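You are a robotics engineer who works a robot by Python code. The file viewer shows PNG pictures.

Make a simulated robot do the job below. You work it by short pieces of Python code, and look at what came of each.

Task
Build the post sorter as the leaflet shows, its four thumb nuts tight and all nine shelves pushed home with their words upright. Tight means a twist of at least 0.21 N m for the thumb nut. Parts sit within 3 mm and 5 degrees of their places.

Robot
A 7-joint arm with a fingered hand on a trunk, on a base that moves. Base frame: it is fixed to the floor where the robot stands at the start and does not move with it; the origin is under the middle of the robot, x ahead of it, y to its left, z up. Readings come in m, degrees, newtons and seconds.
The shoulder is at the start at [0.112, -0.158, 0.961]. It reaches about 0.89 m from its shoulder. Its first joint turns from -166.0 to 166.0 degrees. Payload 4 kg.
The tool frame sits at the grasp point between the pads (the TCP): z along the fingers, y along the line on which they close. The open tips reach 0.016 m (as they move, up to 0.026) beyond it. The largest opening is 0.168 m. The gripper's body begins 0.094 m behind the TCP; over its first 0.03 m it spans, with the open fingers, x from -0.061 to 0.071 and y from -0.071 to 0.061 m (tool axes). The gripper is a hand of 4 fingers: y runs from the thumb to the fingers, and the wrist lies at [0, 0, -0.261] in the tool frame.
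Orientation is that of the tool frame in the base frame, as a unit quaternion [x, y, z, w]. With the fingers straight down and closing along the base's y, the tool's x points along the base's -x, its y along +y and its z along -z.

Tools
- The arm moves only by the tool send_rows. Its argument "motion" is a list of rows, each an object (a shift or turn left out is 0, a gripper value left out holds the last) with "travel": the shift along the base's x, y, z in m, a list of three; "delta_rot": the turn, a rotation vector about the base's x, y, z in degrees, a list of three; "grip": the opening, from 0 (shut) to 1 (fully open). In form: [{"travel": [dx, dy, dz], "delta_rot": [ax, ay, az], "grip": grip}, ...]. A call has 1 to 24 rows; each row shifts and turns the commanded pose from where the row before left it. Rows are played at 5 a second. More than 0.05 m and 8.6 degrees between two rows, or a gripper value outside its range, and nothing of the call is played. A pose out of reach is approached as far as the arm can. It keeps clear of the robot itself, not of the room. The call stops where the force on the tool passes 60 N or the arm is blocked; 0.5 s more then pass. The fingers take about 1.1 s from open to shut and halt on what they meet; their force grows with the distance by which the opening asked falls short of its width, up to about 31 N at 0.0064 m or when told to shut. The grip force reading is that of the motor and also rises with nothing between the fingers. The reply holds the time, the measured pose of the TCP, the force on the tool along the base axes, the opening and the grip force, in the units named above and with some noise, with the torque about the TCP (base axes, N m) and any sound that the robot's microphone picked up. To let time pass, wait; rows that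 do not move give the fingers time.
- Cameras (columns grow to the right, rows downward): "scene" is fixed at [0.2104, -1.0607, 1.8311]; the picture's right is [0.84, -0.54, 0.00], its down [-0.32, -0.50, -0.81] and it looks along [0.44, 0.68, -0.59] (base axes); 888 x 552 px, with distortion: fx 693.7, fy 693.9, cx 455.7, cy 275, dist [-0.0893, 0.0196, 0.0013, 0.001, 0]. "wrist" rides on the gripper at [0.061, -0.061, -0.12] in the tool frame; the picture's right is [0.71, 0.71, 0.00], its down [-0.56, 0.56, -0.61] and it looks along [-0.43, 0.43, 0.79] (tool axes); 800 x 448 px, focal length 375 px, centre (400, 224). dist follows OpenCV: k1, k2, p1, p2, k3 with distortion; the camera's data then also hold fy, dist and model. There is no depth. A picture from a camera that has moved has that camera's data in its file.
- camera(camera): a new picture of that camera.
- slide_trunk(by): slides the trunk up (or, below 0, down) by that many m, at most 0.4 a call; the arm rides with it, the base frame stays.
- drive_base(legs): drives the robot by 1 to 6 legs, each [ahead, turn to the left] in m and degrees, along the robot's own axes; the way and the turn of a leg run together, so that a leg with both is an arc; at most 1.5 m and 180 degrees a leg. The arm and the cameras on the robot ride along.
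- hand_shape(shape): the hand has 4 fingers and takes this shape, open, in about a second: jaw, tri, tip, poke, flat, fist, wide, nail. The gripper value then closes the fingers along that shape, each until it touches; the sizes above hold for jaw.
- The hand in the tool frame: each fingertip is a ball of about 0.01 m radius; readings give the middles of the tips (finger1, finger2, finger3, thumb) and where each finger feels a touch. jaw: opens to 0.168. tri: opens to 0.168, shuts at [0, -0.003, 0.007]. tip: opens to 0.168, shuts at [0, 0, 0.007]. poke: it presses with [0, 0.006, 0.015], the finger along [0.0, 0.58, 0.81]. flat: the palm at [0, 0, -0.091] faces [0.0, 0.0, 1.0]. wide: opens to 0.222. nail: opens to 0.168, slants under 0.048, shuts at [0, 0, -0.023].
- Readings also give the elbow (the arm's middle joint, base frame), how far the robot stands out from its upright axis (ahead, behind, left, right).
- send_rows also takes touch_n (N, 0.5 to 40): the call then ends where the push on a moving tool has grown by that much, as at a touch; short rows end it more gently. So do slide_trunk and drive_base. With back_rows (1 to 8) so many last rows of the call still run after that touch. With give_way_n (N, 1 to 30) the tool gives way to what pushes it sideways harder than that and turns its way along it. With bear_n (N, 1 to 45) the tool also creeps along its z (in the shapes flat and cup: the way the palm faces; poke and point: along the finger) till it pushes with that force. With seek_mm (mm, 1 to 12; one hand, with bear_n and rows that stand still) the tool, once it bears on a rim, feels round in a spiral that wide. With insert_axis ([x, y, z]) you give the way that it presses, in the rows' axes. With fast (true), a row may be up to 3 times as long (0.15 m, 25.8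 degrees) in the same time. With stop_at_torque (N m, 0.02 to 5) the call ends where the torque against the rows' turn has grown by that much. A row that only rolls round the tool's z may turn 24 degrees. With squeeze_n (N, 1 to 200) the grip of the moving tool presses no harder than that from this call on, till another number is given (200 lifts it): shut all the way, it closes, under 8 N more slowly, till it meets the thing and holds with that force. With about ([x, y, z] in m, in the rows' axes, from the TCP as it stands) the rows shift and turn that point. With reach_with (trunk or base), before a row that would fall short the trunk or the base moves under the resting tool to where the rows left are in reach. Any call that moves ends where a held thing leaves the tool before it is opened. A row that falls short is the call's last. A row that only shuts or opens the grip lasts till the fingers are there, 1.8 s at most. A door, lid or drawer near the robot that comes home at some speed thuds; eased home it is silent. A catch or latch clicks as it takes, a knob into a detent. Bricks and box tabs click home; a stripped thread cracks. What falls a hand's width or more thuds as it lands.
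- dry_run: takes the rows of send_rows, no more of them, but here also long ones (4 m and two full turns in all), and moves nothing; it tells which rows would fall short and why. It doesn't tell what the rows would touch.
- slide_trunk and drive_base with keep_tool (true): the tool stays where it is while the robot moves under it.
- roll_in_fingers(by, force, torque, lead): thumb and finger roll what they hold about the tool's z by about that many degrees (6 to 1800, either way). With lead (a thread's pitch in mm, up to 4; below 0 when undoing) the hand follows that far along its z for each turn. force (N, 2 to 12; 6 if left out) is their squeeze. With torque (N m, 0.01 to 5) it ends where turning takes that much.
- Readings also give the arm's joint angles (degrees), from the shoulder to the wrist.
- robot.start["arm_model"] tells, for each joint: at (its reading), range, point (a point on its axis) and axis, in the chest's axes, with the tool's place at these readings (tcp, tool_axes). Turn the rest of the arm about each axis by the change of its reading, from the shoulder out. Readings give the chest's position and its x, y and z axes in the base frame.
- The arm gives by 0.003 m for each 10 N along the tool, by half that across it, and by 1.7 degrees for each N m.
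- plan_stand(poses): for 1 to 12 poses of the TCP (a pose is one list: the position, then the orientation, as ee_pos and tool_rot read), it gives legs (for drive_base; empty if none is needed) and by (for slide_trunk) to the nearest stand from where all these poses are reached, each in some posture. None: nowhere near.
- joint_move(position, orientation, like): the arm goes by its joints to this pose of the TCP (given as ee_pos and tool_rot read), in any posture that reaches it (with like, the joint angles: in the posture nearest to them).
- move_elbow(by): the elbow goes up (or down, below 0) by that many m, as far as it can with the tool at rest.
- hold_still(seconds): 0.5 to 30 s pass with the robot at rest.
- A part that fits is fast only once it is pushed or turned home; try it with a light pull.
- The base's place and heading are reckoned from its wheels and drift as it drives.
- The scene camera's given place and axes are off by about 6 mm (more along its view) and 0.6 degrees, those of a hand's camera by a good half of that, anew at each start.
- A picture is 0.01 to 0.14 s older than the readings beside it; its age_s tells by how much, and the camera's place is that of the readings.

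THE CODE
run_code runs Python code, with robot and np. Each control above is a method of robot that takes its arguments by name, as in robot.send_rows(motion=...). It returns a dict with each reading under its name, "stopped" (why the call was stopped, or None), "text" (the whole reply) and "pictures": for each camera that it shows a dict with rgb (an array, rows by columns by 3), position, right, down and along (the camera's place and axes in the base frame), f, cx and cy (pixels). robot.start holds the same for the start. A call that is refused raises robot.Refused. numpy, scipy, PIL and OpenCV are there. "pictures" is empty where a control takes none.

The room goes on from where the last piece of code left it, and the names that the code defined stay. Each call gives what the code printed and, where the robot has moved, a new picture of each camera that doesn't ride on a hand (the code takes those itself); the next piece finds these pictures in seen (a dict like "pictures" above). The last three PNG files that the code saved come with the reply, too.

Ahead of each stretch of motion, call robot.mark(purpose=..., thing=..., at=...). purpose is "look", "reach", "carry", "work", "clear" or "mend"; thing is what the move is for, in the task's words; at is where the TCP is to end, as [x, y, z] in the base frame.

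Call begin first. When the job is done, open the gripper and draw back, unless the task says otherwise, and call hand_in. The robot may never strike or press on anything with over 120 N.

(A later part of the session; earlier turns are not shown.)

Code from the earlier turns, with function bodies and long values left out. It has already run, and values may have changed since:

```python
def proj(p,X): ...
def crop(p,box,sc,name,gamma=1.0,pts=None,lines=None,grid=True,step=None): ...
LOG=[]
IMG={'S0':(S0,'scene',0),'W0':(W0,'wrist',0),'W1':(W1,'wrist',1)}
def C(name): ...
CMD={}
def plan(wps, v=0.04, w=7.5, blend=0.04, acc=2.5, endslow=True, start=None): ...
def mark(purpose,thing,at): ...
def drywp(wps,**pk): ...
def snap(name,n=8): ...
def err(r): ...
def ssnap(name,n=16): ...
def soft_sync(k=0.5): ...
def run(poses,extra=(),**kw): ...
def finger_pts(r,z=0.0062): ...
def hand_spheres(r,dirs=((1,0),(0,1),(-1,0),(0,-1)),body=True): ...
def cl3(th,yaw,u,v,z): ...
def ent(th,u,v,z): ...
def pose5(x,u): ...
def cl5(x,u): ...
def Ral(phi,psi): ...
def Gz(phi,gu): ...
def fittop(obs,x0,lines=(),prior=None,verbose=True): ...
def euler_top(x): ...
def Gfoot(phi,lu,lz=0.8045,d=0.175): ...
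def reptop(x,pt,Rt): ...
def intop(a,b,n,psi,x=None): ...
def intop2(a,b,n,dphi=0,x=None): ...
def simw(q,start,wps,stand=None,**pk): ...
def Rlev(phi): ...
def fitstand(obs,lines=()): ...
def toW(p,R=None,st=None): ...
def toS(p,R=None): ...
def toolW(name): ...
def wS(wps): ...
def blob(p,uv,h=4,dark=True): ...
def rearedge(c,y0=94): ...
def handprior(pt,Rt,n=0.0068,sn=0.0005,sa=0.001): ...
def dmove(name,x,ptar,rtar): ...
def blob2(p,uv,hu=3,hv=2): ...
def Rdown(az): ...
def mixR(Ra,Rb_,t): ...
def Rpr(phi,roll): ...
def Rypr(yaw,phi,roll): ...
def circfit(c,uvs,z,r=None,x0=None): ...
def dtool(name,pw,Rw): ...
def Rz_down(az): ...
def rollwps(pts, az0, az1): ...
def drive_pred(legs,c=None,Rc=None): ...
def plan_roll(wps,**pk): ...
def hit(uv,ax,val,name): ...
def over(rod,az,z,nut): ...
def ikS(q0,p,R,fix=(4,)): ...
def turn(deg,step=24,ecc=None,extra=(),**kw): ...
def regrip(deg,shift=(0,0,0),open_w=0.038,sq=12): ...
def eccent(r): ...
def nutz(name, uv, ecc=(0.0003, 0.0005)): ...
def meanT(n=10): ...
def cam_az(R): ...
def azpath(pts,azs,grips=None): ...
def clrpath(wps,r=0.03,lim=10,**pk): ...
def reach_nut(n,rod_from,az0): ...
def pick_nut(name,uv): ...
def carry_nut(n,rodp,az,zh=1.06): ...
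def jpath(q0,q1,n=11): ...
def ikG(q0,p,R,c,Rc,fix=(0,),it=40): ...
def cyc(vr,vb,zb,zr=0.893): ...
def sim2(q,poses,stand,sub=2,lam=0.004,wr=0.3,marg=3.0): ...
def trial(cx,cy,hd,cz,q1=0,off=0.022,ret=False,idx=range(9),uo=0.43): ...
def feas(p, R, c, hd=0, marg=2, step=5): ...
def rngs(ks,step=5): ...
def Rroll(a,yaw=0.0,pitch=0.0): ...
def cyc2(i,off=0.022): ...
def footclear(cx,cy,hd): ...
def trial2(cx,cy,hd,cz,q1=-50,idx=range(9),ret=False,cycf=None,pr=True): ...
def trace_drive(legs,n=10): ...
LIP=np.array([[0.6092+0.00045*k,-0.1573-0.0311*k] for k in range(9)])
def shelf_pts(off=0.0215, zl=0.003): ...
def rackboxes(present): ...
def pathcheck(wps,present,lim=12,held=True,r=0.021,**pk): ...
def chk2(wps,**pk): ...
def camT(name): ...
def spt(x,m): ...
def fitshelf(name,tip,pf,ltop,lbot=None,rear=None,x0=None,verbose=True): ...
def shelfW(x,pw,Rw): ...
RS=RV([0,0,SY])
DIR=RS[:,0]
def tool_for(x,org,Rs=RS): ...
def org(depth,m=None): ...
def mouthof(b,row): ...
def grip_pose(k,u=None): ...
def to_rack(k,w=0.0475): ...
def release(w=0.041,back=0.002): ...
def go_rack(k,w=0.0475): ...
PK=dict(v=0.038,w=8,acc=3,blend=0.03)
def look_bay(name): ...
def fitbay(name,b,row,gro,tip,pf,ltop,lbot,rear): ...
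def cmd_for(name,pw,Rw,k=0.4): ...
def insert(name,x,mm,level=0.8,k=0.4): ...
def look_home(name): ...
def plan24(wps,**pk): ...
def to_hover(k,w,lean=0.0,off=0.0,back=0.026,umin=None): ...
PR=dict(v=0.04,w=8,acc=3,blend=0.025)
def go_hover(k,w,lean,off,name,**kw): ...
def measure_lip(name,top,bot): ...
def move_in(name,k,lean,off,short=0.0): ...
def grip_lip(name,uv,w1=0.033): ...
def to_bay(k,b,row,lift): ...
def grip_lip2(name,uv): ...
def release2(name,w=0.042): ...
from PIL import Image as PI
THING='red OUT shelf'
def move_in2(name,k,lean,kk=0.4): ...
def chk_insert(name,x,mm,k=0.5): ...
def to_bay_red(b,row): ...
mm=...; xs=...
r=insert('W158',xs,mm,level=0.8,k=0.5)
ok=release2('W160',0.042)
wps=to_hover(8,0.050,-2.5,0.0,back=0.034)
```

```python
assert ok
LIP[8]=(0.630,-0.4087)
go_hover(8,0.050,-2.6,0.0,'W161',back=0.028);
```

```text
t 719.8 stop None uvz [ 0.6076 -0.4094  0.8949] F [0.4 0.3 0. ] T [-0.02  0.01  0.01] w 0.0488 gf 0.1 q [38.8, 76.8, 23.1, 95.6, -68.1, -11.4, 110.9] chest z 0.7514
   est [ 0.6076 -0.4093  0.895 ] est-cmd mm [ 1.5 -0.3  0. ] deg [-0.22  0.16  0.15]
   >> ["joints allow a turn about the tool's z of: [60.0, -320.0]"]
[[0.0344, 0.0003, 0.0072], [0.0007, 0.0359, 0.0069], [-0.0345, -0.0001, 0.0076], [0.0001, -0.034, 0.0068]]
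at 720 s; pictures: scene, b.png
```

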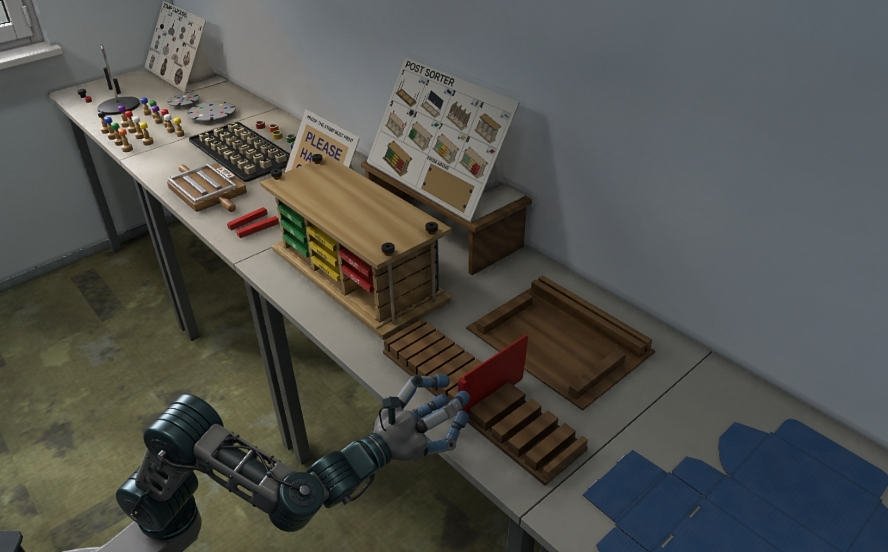

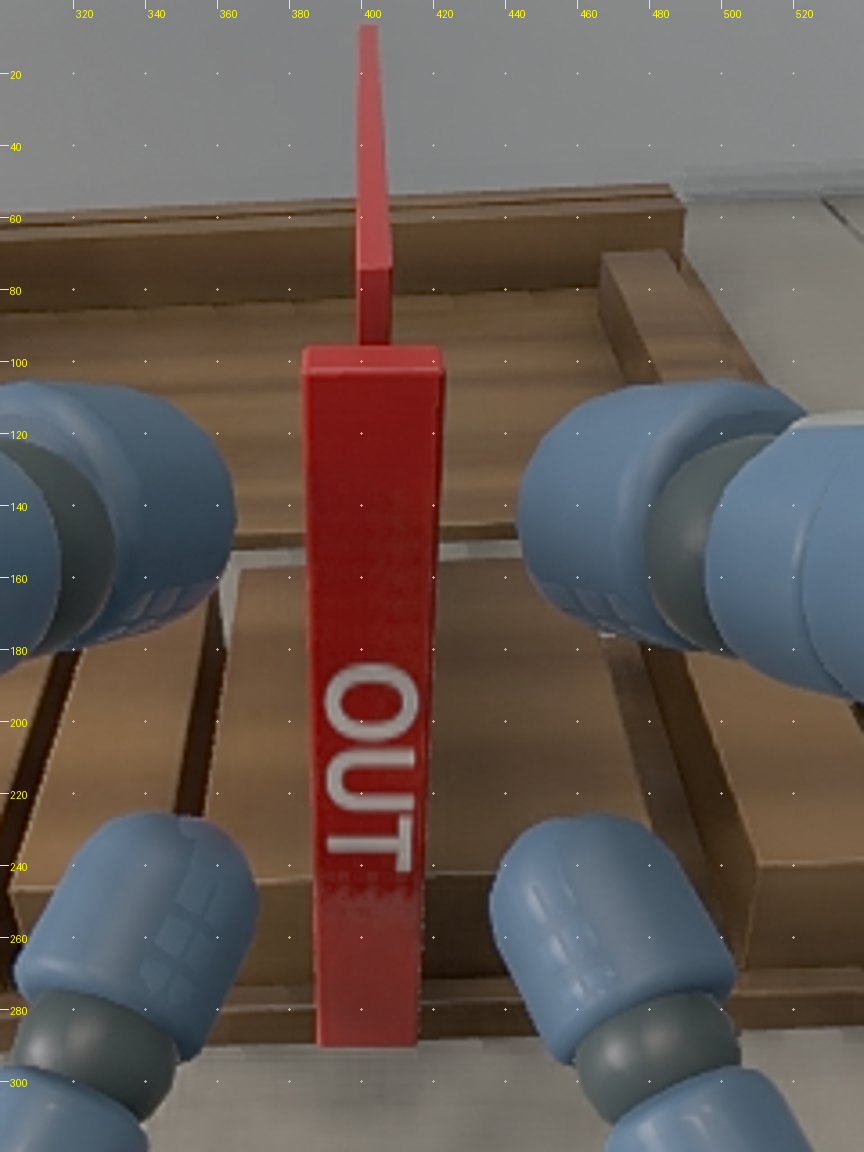

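```python
LIP[8],lean=measure_lip('W161',(403.6,102.5),(401.7,290.2))
assert abs(lean+2.5)<1 and abs(LIP[8,0]-0.631)<0.008
r=move_in2('W161',8,lean,0.6);print(r.get('touch'))
p=snap('W162');crop(p,(300,60,520,340),3.4,'a.png',0.7);print(toolW('W162')[0])
```

```text
top [ 0.6316 -0.4103  0.9273] bottom [ 0.6286 -0.4053  0.8193] v -0.4088 lean -2.64 tool [ 0.6023 -0.4094  0.895 ]
t 721.3 stop None uvz [ 0.6344 -0.4091  0.8943] F [-0.1  0.3 -0.1] T [-0.03 -0.01  0.03] w 0.0488 gf 0.0 q [39.3, 72.2, 25.2, 91.5, -63.8, -12.4, 113.6] chest z 0.7514
   est [ 0.6343 -0.4096  0.8951] est-cmd mm [ 1.1 -0.4  0.1] deg [-0.37  0.18  0.17]
   >> ["joints allow a turn about the tool's z of: [60.0, -320.0]"]
None
[ 0.6291 -0.4095  0.8953]
at 721 s; pictures: scene, a.png
```

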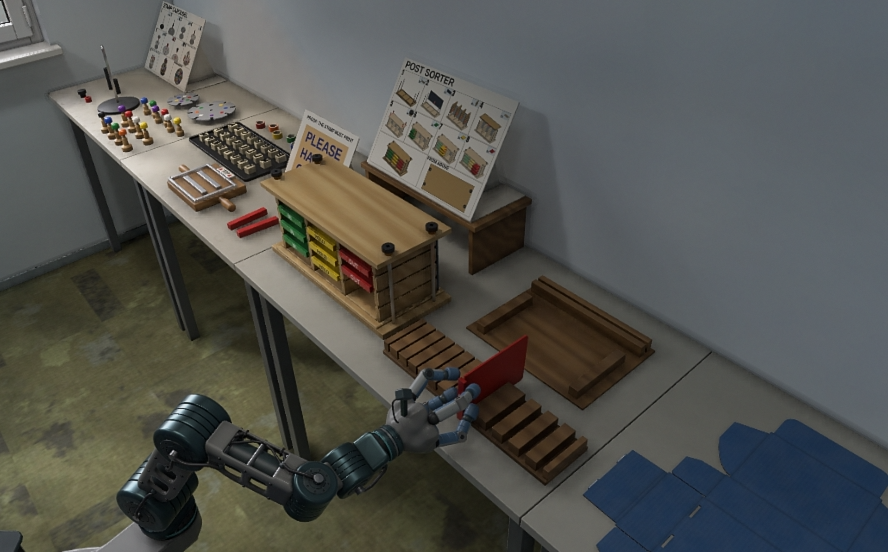

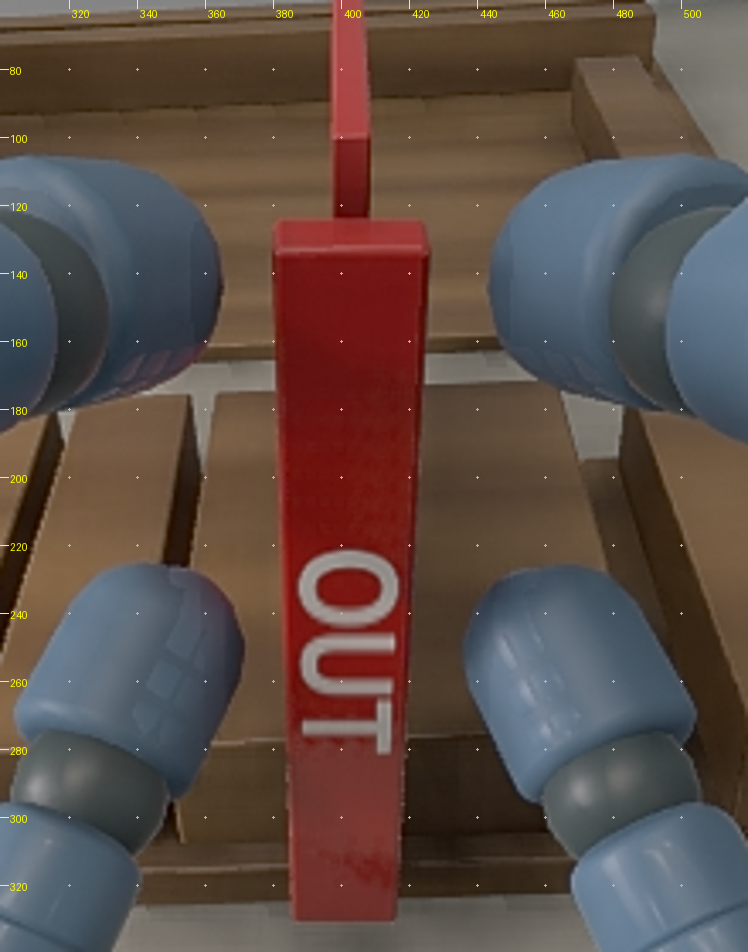

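```python
r=grip_lip2('W162',(402.8,133.0))
soft_sync(0.6)
wps=to_bay_red(2,0)
tr=chk2(wps,**PK);drywp(wps,**PK);pathcheck(wps,[],**PK)
```

```text
lip [ 0.6305 -0.4103  0.9273] lateral -0.0006 depth err 0.0003
t 723.2 stop None uvz [ 0.6355 -0.4087  0.8951] F [1.2 1.1 0.4] T [ 0.    0.   -0.01] w 0.0258 gf 17.3 q [39.1, 72.2, 25.2, 91.6, -63.8, -12.5, 113.5] chest z 0.7514
   est [ 0.6353 -0.4081  0.8953] est-cmd mm [1.9 0.6 0.2] deg [-0.38  0.16  0.25]
[[0.0171, -0.004, 0.0057], [-0.004, 0.0171, 0.0052], [-0.016, 0.0037, 0.0046], [0.004, -0.0141, 0.0052]]
rows 21 end [-28.  81.  -8. 139.  -6. -44.  41.] err 0.0 
  min [-28.  73. -28.  92. -76. -44.  26.] max [ 40. 104.  24. 145.  -6.  -7. 118.]
every row is in reach
   [ 0.624 -0.408  0.904] {'sh-blocks': -15.0}
   [ 0.613 -0.409  0.922] {'sh-blocks': 3.8}
   [ 0.592 -0.4    0.94 ] 
   [ 0.566 -0.377  0.943] 
   [ 0.54  -0.351  0.944] 
   [ 0.519 -0.323  0.943] 
   [ 0.51  -0.288  0.94 ] 
   [ 0.504 -0.252  0.936] 
   [ 0.497 -0.216  0.933] 
   [ 0.49 -0.18  0.93] 
   [ 0.484 -0.144  0.926] 
   [ 0.478 -0.11   0.922] 
   [ 0.476 -0.091  0.915] 
   [ 0.476 -0.08   0.906] 
   [ 0.476 -0.069  0.898] 
   [ 0.477 -0.058  0.889] 
   [ 0.477 -0.046  0.88 ] 
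   [ 0.477 -0.035  0.872] 
   [ 0.482 -0.013  0.867] 
   [0.488 0.008 0.865] {'sh-body': 11.7}
   [0.49  0.017 0.864] {'sh-body': 9.0}
at 723 s; pictures: scene
```

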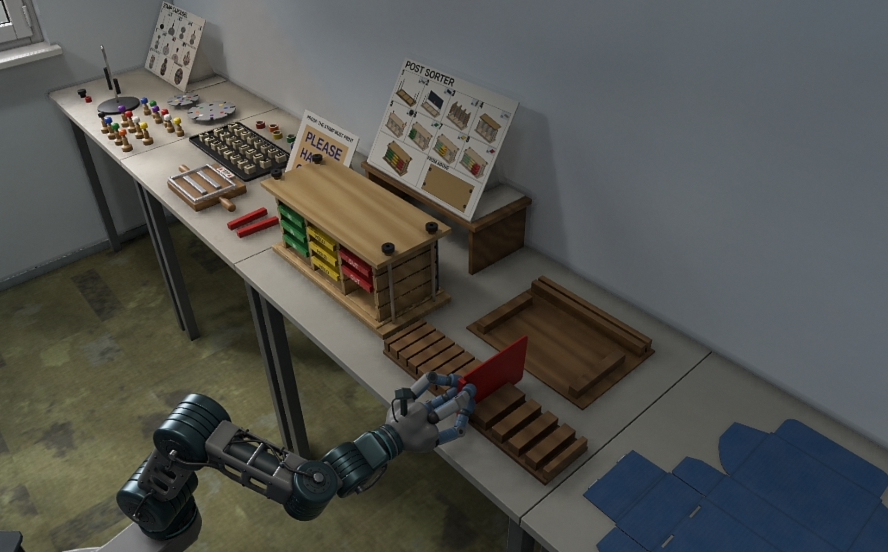

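```python
rr=robot.camera(camera='wrist');print({k:rr.get(k) for k in ('grip_force','gripper_width','touch')})
gf=rr.get('grip_force')
if gf is not None and gf>22:
    mark('carry',THING,wps[-1][0]);r=run(plan24(wps,**PK));print(r.get('touch'));look_bay('W163');
else:
    print(rr['text'])
```

```text
{'grip_force': None, 'gripper_width': None, 'touch': None}
taken
at 723 s; pictures: none, as the robot has not moved
```

```python
mark('carry',THING,wps[-1][0]);r=run(plan24(wps,**PK));print(r.get('touch'));look_bay('W163');
```

```text
t 727.9 stop None uvz [0.5016 0.0195 0.8648] F [ 0.7 -0.4 -0.9] T [ 0.03  0.09 -0.01] w 0.0257 gf 24.5 q [-34.1, 88.6, -3.8, 135.1, -7.5, -43.6, 40.0] chest z 0.7509
   est [0.502  0.0195 0.8654] est-cmd mm [0.7 0.7 1.6] deg [ 0.36 -0.22  0.11]
   >> ['touch: [[0.0171, -0.0041, 0.0054], [-0.0035, 0.0175, 0.0052], [-0.0136, 0.0048, 0.0052], [0.0047, -0.0136, 0.0054]]', "joints allow a turn about the tool's z of: [130.0, -210.0]"]
[[0.0171, -0.0041, 0.0054], [-0.0035, 0.0175, 0.0052], [-0.0136, 0.0048, 0.0052], [0.0047, -0.0136, 0.0054]]
at 728 s; pictures: scene, b.png, a.png
```

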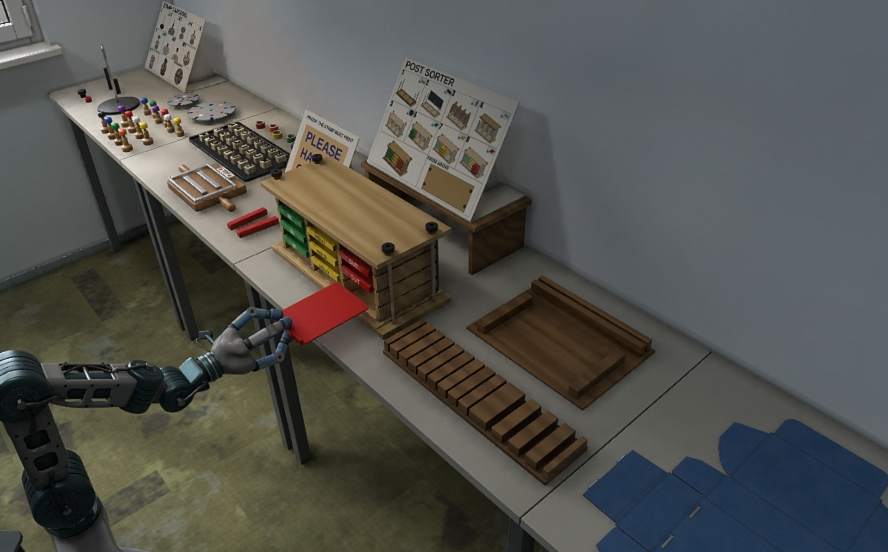

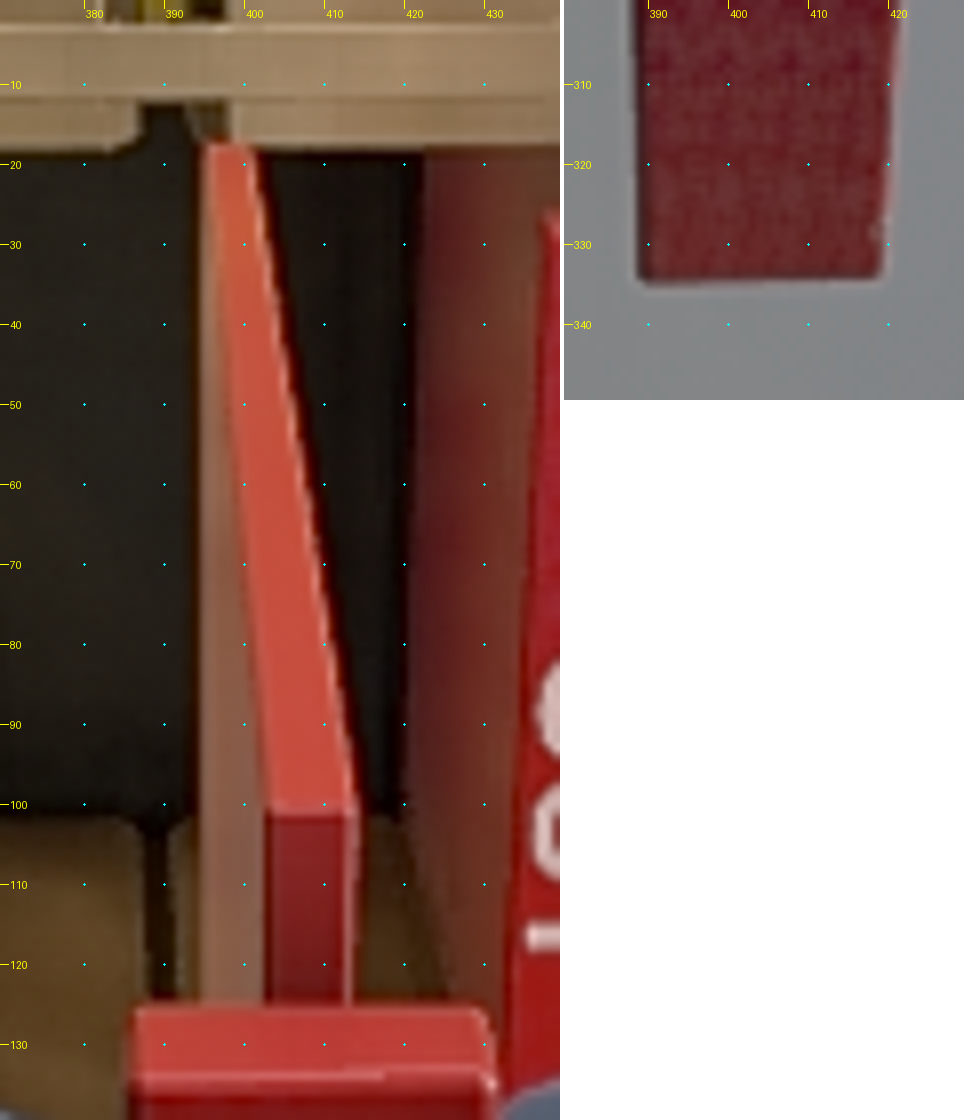

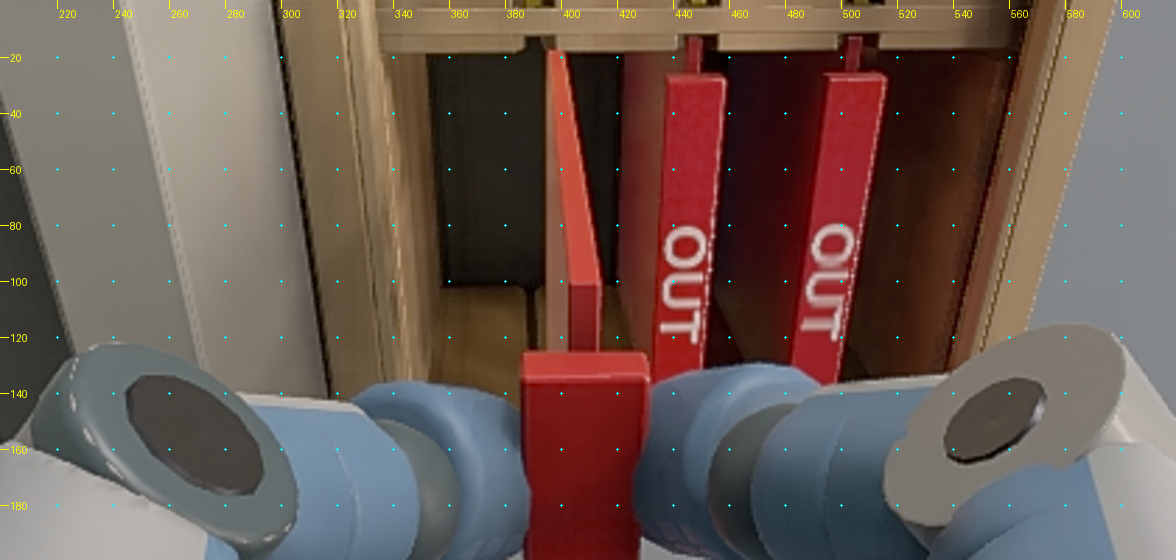

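```python
xs,mm=fitbay('W163',2,0,(390.4,11.9),(398.0,17.3),(408.3,100.7),[(385.4,135.3),(431.7,134.3)],(403.9,334.6),[((394.3,40),-1),((394.4,118),-1)])
chk_insert('W163',xs,mm)
```

```text
shelf in tool (a,b,n) mm [ -2.7 -21.4   0.8] rot [ 0.58  1.44 -0.58] res [-0.4  0.3 -0.1 -0.8  0.1  0.9 -0.2 -0.1 -0.6  0.2  0.1 -1.9  0. ]
groove [0.6823 0.0648 0.8656] mouth [0.683  0.0007 0.8656] nominal [ 0.683  -0.0005  0.8648]
shelf rot [ 0.54 -1.05  1.46] rear err mm [-0.   0.4  3.9] front err [ 0.  -2.   0.6] depth -0.016
rows 11 end [-17.  66.  24.  98.   1. -33.  45.] err 0.0 
  min [-34.  66.  -2.  98.  -2. -41.  43.] max [-17.  86.  24. 132.   1. -33.  45.]
every row is in reach
at 728 s; pictures: scene
```

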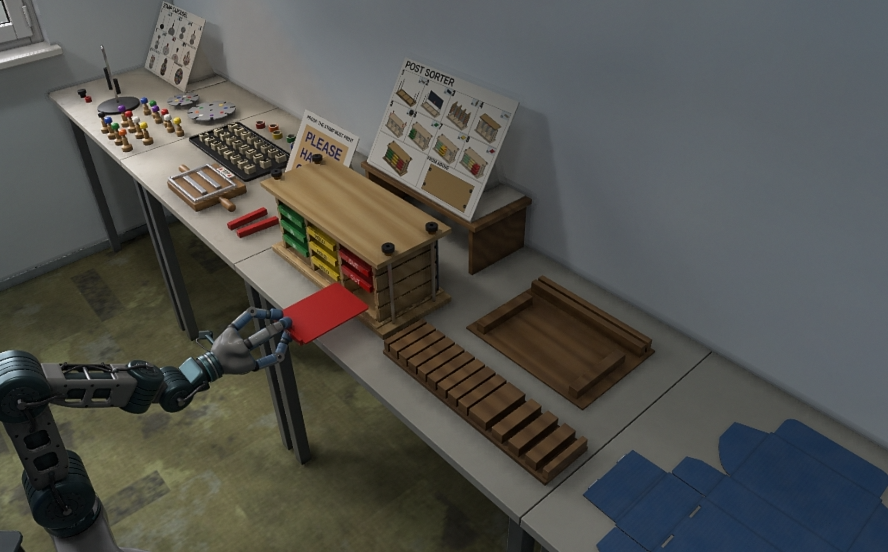

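```python
mm[1]=0.0005;mm[2]=0.8652
r=insert('W163',xs,mm,level=xs[4]-0.5,k=0.6);print(r.get('touch'));look_home('W164');
```

```text
t 736.4 stop stopped in row 24: the force on the tool changed by as much as was asked; the commanded pose now lies on the row's line, as far along as the tool got uvz [0.6895 0.0208 0.8631] F [-2.   3.5 -1.3] T [0.07 0.07 0.03] w 0.0248 gf 25.2 q [-19.0, 68.8, 23.7, 97.3, 0.0, -31.6, 44.3] chest z 0.7509
   est [0.6901 0.0198 0.8628] est-cmd mm [-0.  -0.4 -0.5] deg [ 0.1  -0.26  0.18]
   >> ['touch: [[0.0172, -0.0046, 0.0045], [-0.0043, 0.0158, 0.0058], [-0.0155, 0.0041, 0.005], [0.0037, -0.0137, 0.006]]', "joints allow a turn about the tool's z of: [120.0, -220.0]"]
depth 0.1719 lateral -0.0011 z -0.0013
[[0.0172, -0.0046, 0.0045], [-0.0043, 0.0158, 0.0058], [-0.0155, 0.0041, 0.005], [0.0037, -0.0137, 0.006]]
at 736 s; pictures: scene, b.png
```

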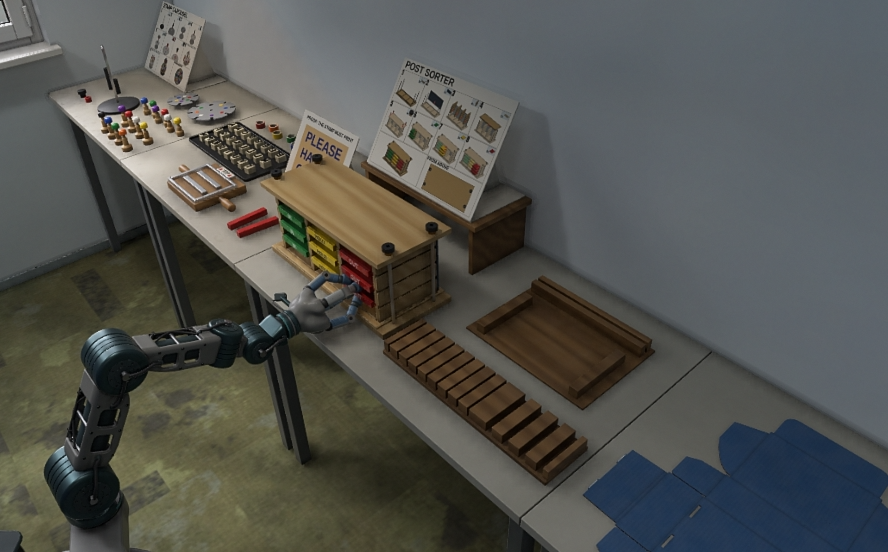

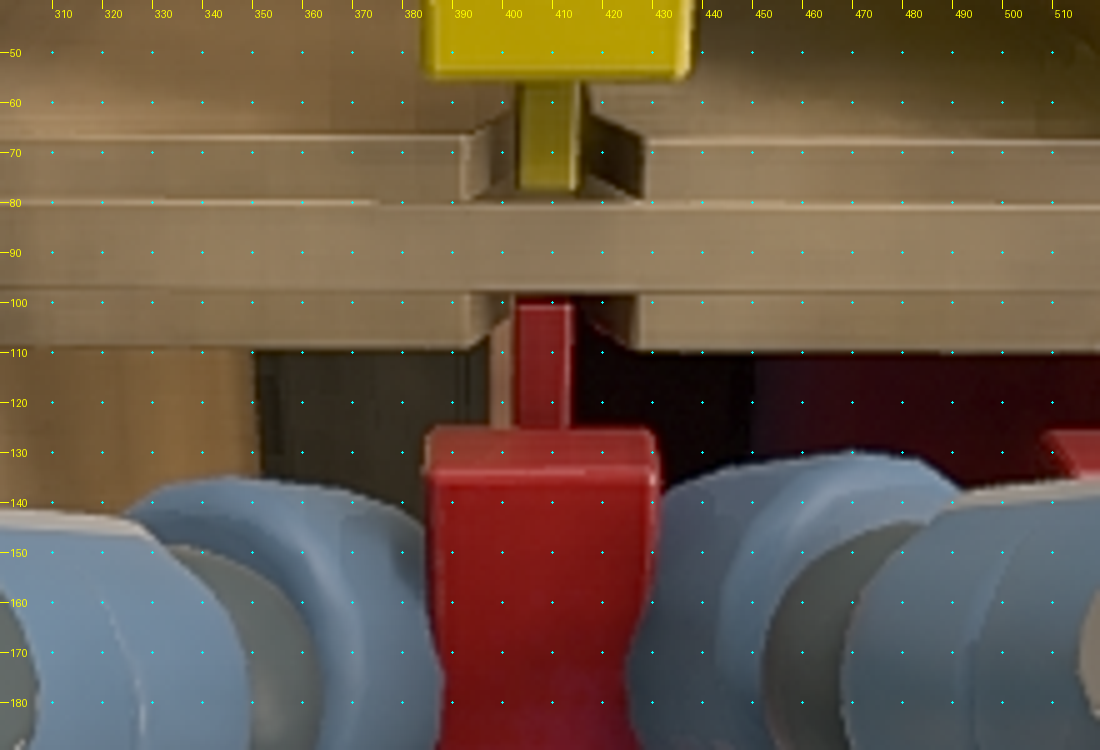

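```python
ok=release2('W165',0.042);print(ok);err(LOG[-1])
```

```text
t 737.8 stop None uvz [0.6903 0.0167 0.8637] F [ 0.2 -0.3  2.3] T [0.07 0.02 0.02] w 0.0397 gf 0.1 q [-18.9, 68.8, 23.7, 97.3, -0.1, -31.7, 44.3] chest z 0.7508
[[0.023, 0.0001, 0.0038], [0.0002, 0.0231, 0.0038], [-0.0211, -0.0001, 0.0035], [0.001, -0.0222, 0.0045]] [[0.0178, -0.0055, 0.0031], [-0.0048, 0.0173, 0.003], [-0.0161, 0.0041, 0.0033], [0.0061, -0.0156, 0.0039]]
t 738.5 stop None uvz [0.69   0.0168 0.8648] F [-2.4 -0.9  4.2] T [0.09 0.13 0.03] w 0.0439 gf 0.1 q [-18.9, 68.9, 23.5, 97.4, -0.2, -31.5, 44.2] chest z 0.7509
[[0.0308, 0.0001, 0.0064], [0.0002, 0.0304, 0.0062], [-0.0304, 0.0001, 0.0068], [0.0001, -0.0301, 0.0064]] [[0.0439, 0.0054, -0.0011], [0.006, 0.0434, -0.0012], [-0.052, -0.007, -0.0104], [-0.007, -0.0511, -0.0108]]
True
   est [0.6901 0.0173 0.8641] est-cmd mm [ 0.  -2.8  0.8] deg [ 0.12 -0.26  0.07]
at 738 s; pictures: scene, a.png
```

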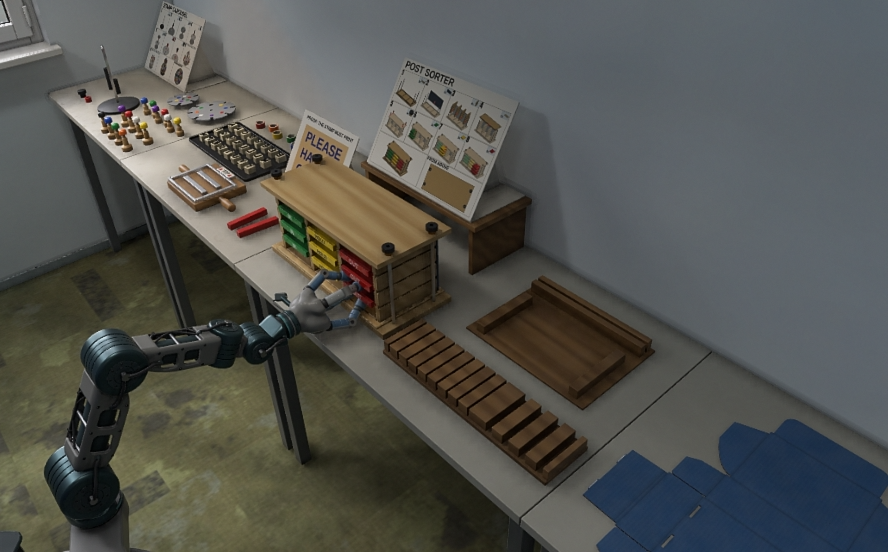

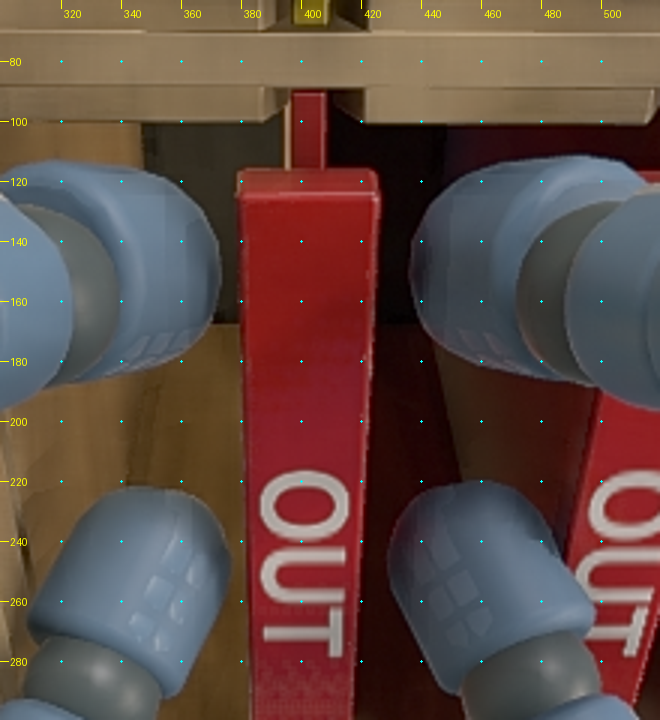

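```python
pw,Rw=toW(CMD['p'],CMD['R']);g0=CMD['g']
wps=wS([(pw-DIR*0.04,Rw,g0),((0.60,pw[1],0.89),Rw,g0),((0.48,0.03,0.925),Rw,1.0)])
pk=dict(v=0.03,w=8,acc=3,blend=0.015)
chk2(wps,**pk)
for a,b,g in plan(wps,**pk): print(toW(a,b)[0].round(3),round(g,2))
mark('clear','post sorter',wps[-1][0]);r=run(plan(wps,**pk));print(r.get('touch'))
p=snap('W166');crop(p,(180,0,620,300),2.6,'a.png',0.7)
ps_=ssnap('S32');
```

```text
rows 10 end [-39.  87. -11. 126.   2. -26.  45.] err 0.0 
  min [-39.  69. -11.  99.  -0. -33.  44.] max [-20.  87.  23. 126.   2. -26.  45.]
[0.672 0.021 0.863] 0.27
[0.655 0.021 0.863] 0.27
[0.631 0.021 0.869] 0.27
[0.607 0.021 0.885] 0.27
[0.582 0.023 0.895] 0.38
[0.555 0.025 0.903] 0.54
[0.528 0.026 0.911] 0.71
[0.503 0.028 0.918] 0.86
[0.487 0.029 0.923] 0.96
[0.48  0.03  0.925] 1.0
t 741.0 stop None uvz [0.4903 0.0295 0.9244] F [-0.7  0.2  1.3] T [-0.02  0.    0.04] w 0.1652 gf 0.0 q [-37.6, 86.5, -11.7, 127.8, 1.0, -26.6, 44.9] chest z 0.7509
   est [0.4905 0.0303 0.9239] est-cmd mm [-0.7 -1.3 -1.1] deg [ 0.23 -0.19  0.13]
   >> ["joints allow a turn about the tool's z of: [120.0, -210.0]"]
None
at 741 s; pictures: scene, a.png
```

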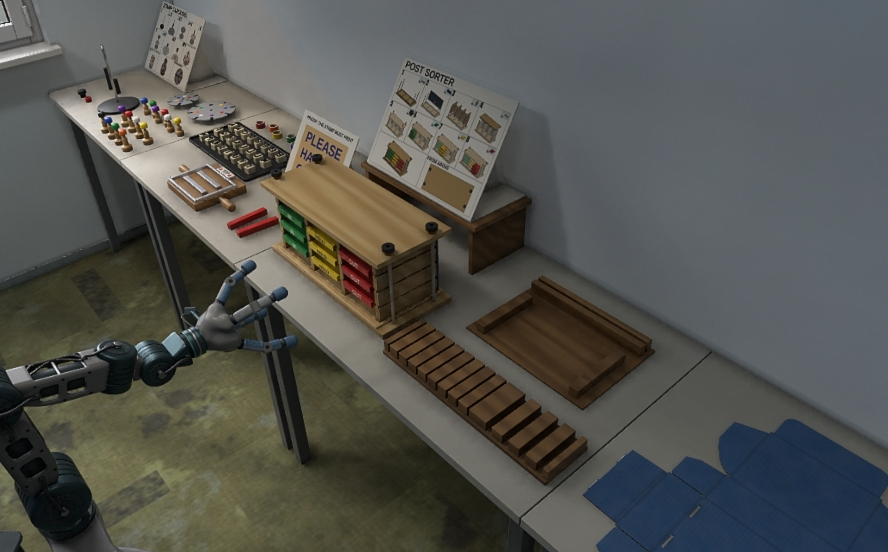

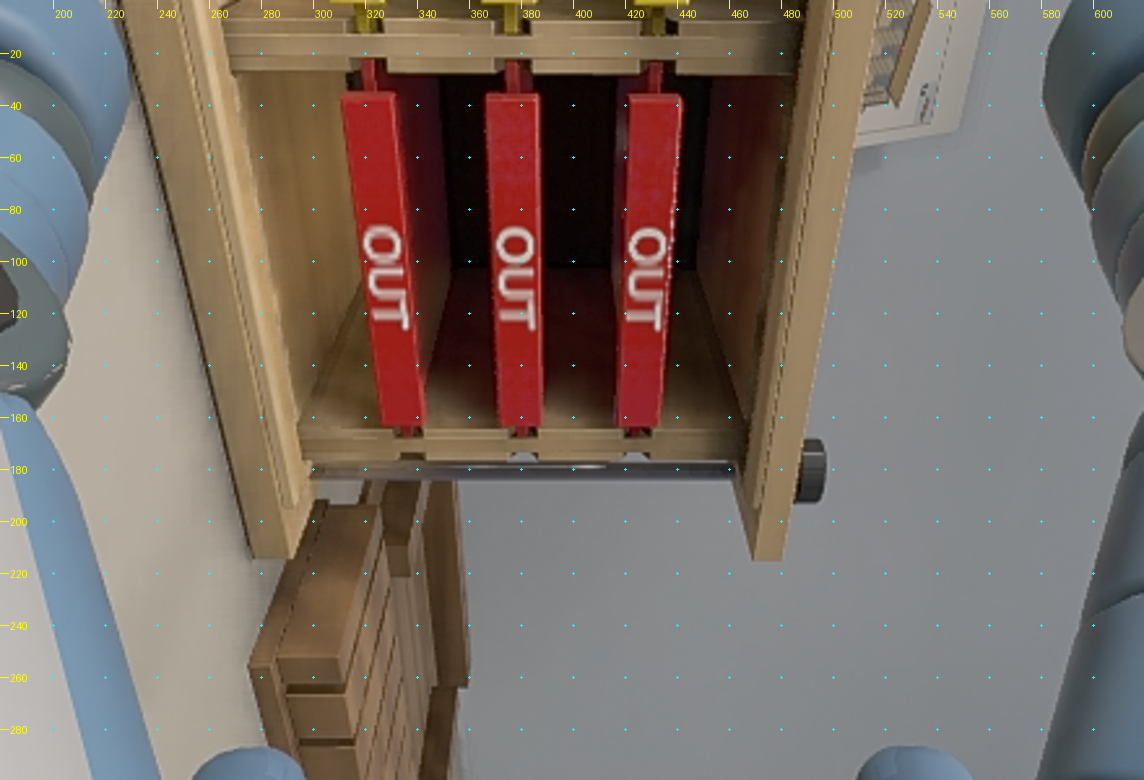

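```python
s=IMG['S32'][0]
crop(s,(250,140,470,350),5,'a.png',0.7)
a0=np.asarray(robot.start['pictures']['scene']['rgb']).astype(float);a1=np.asarray(s['rgb']).astype(float)
g=lambda a:(255*(a/255)**0.7).clip(0,255).astype(np.uint8)
both=np.vstack([g(a0)[0:500,40:888],g(a1)[0:500,40:888]])
PI.fromarray(both).resize((int(848*1.3),int(1000*1.3)),PI.BICUBIC).save('b.png')
import cv2
d=cv2.GaussianBlur(np.abs(cv2.GaussianBlur(a0,(0,0),1)*(a1.mean()/a0.mean())-cv2.GaussianBlur(a1,(0,0),1)).max(2),(0,0),0.7)
PI.fromarray((d*5).clip(0,255).astype(np.uint8)).resize((1332,828)).save('c.png')
```

```text
at 741 s; pictures: a.png, b.png, c.png
```

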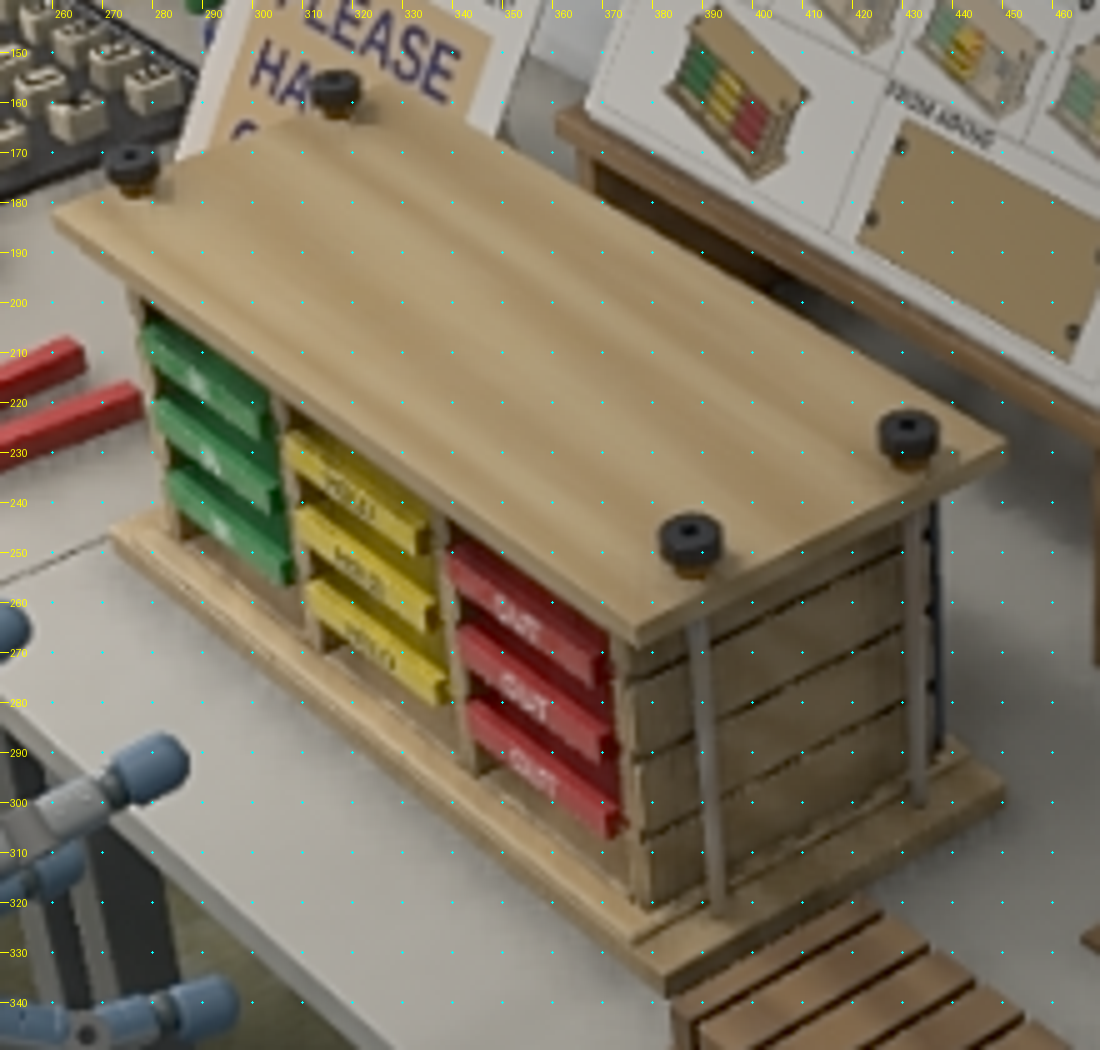

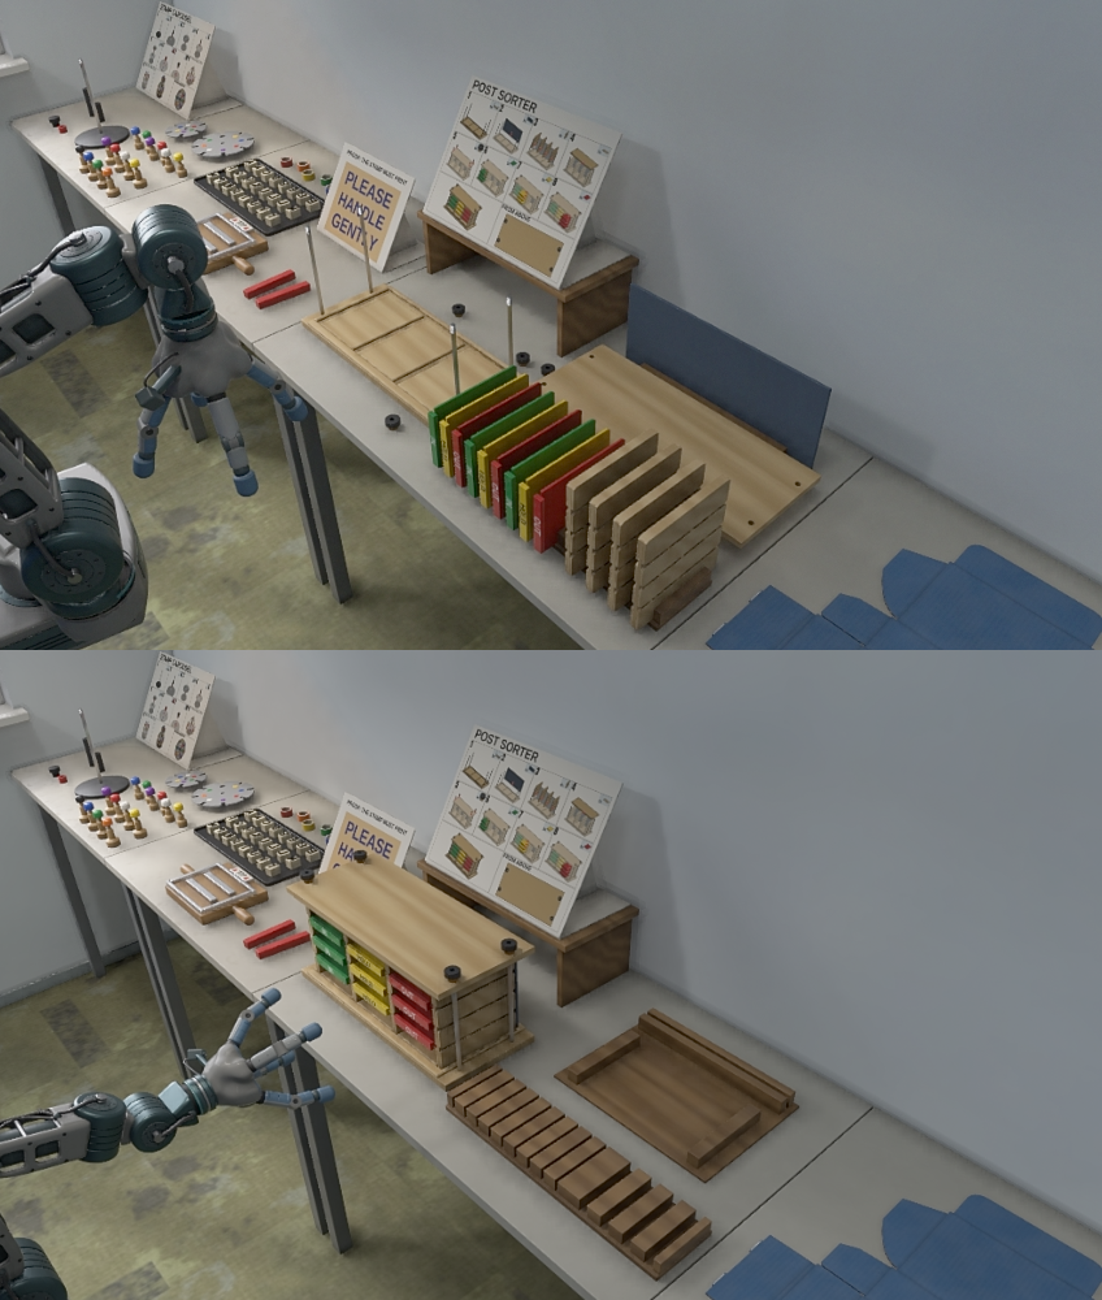

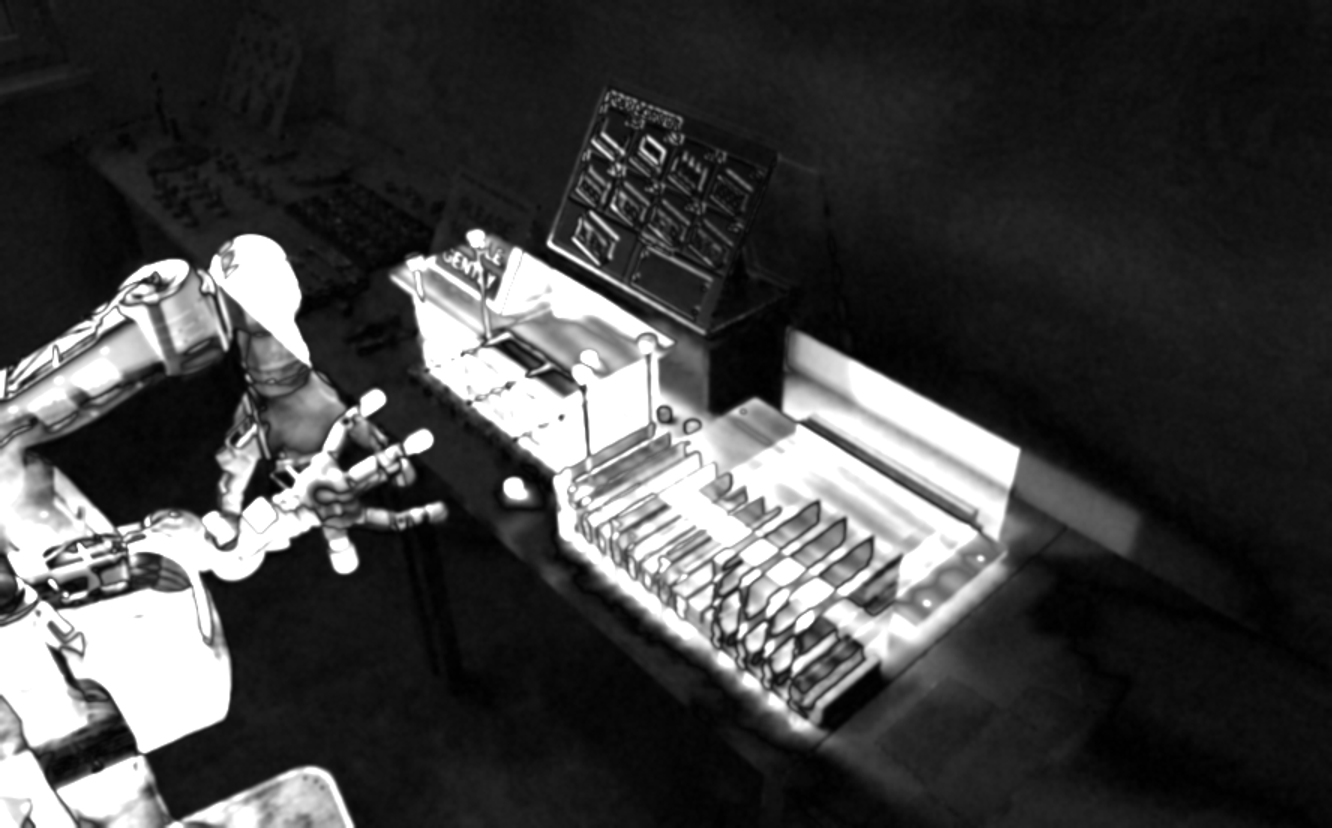

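```python
def shift(box):
    x0,y0,x1,y1=box
    A=a0.mean(2)[y0:y1,x0:x1].astype(np.float32);Bq=a1.mean(2)[y0:y1,x0:x1].astype(np.float32)
    W=np.eye(2,3,dtype=np.float32)
    _,W=cv2.findTransformECC(A,Bq,W,cv2.MOTION_TRANSLATION,(cv2.TERM_CRITERIA_EPS|cv2.TERM_CRITERIA_COUNT,200,1e-6),None,1);return W[:,2].round(2)
print('leaflet top',shift((410,65,480,110)),'leaflet low',shift((400,140,480,195)),'stand',shift((475,215,520,250)),'letters',shift((200,130,270,165)))
# overlay of the nominal home lips on the scene picture
from PIL import ImageDraw
x0,y0,x1,y1=265,190,390,320;Z=8
im=PI.fromarray(g(a1)[y0:y1,x0:x1]).resize(((x1-x0)*Z,(y1-y0)*Z),PI.BICUBIC);dr=ImageDraw.Draw(im);c=C('S32')
for b in range(3):
    for row in range(3):
        o=org(0.171,mouthof(b,row))
        pts=[o+RS@np.array([0,sy*0.054,sz*0.0076]) for sy,sz in((1,1),(-1,1),(-1,-1),(1,-1),(1,1))]
        q=[tuple((proj(c,P)-[x0,y0]+0.5)*Z) for P in pts];dr.line(q,fill=(0,255,255),width=1)
im.save('a.png')
# neighbours' right-hand ends as seen in the hand camera after their release
ims=[]
for n in ['W133','W140','W149','W154','W159','W164']:
    a=g(np.asarray(IMG[n][0]['rgb']).astype(float))[30:135,372:442]
    ims.append(np.asarray(PI.fromarray(a).resize((70*3,105*3),PI.BICUBIC)))
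PI.fromarray(np.hstack(ims)).save('b.png')
```

```text
leaflet top [ 1.42 -0.58] leaflet low [ 0.88 -0.75] stand [-0.18 -0.18] letters [0.   0.01]
at 741 s; pictures: a.png, b.png
```

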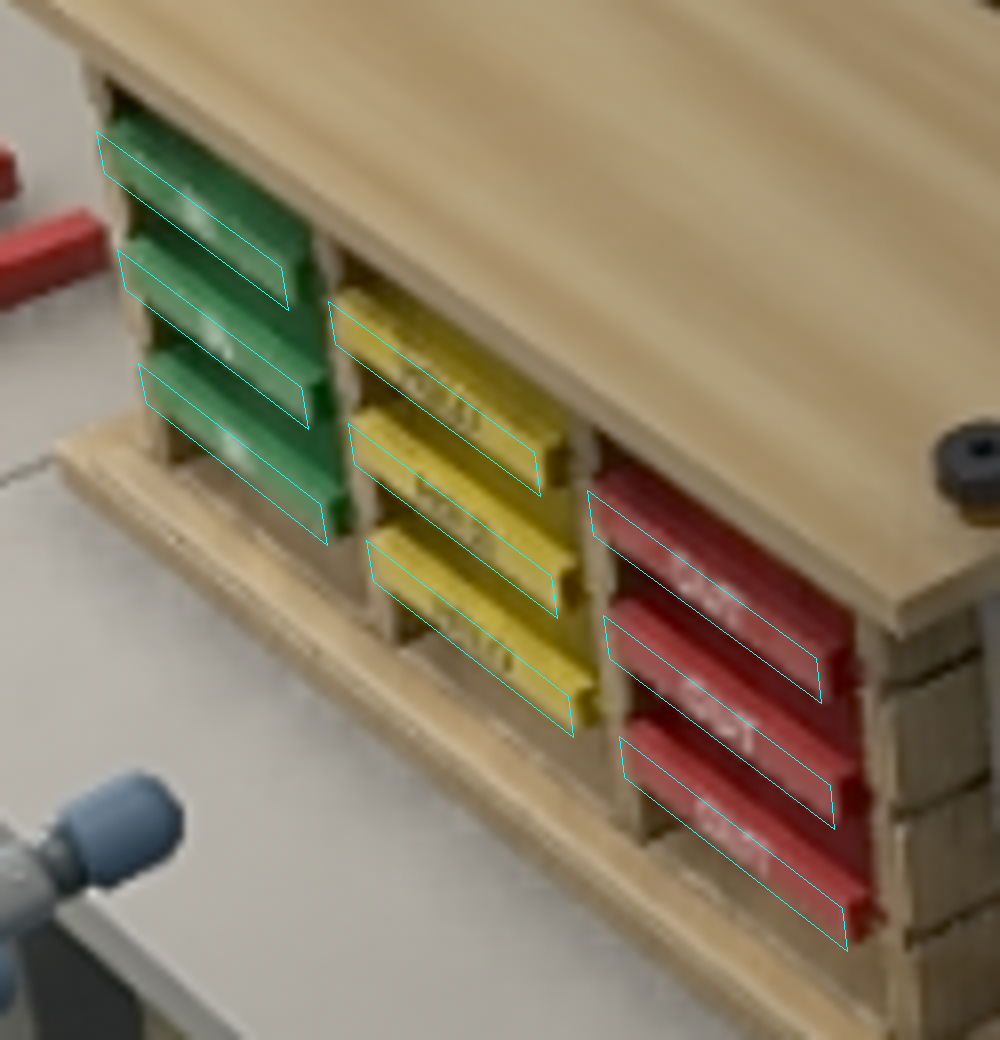

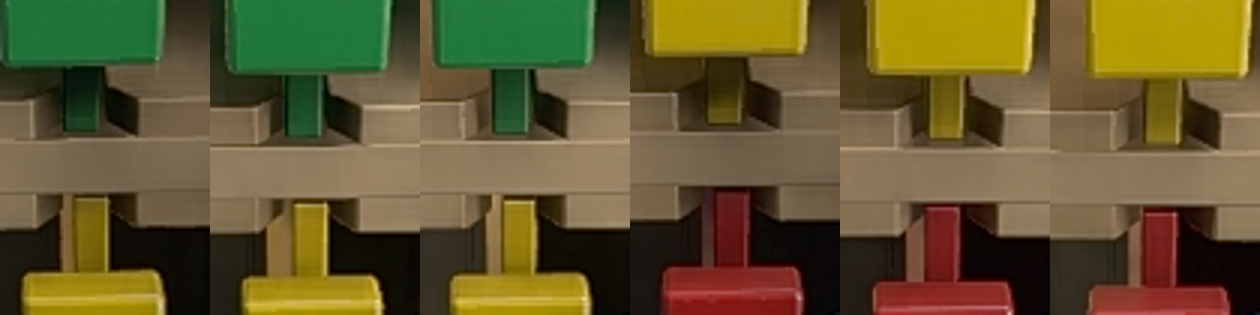

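Request:
hand_in()

```text
Handed in.
```

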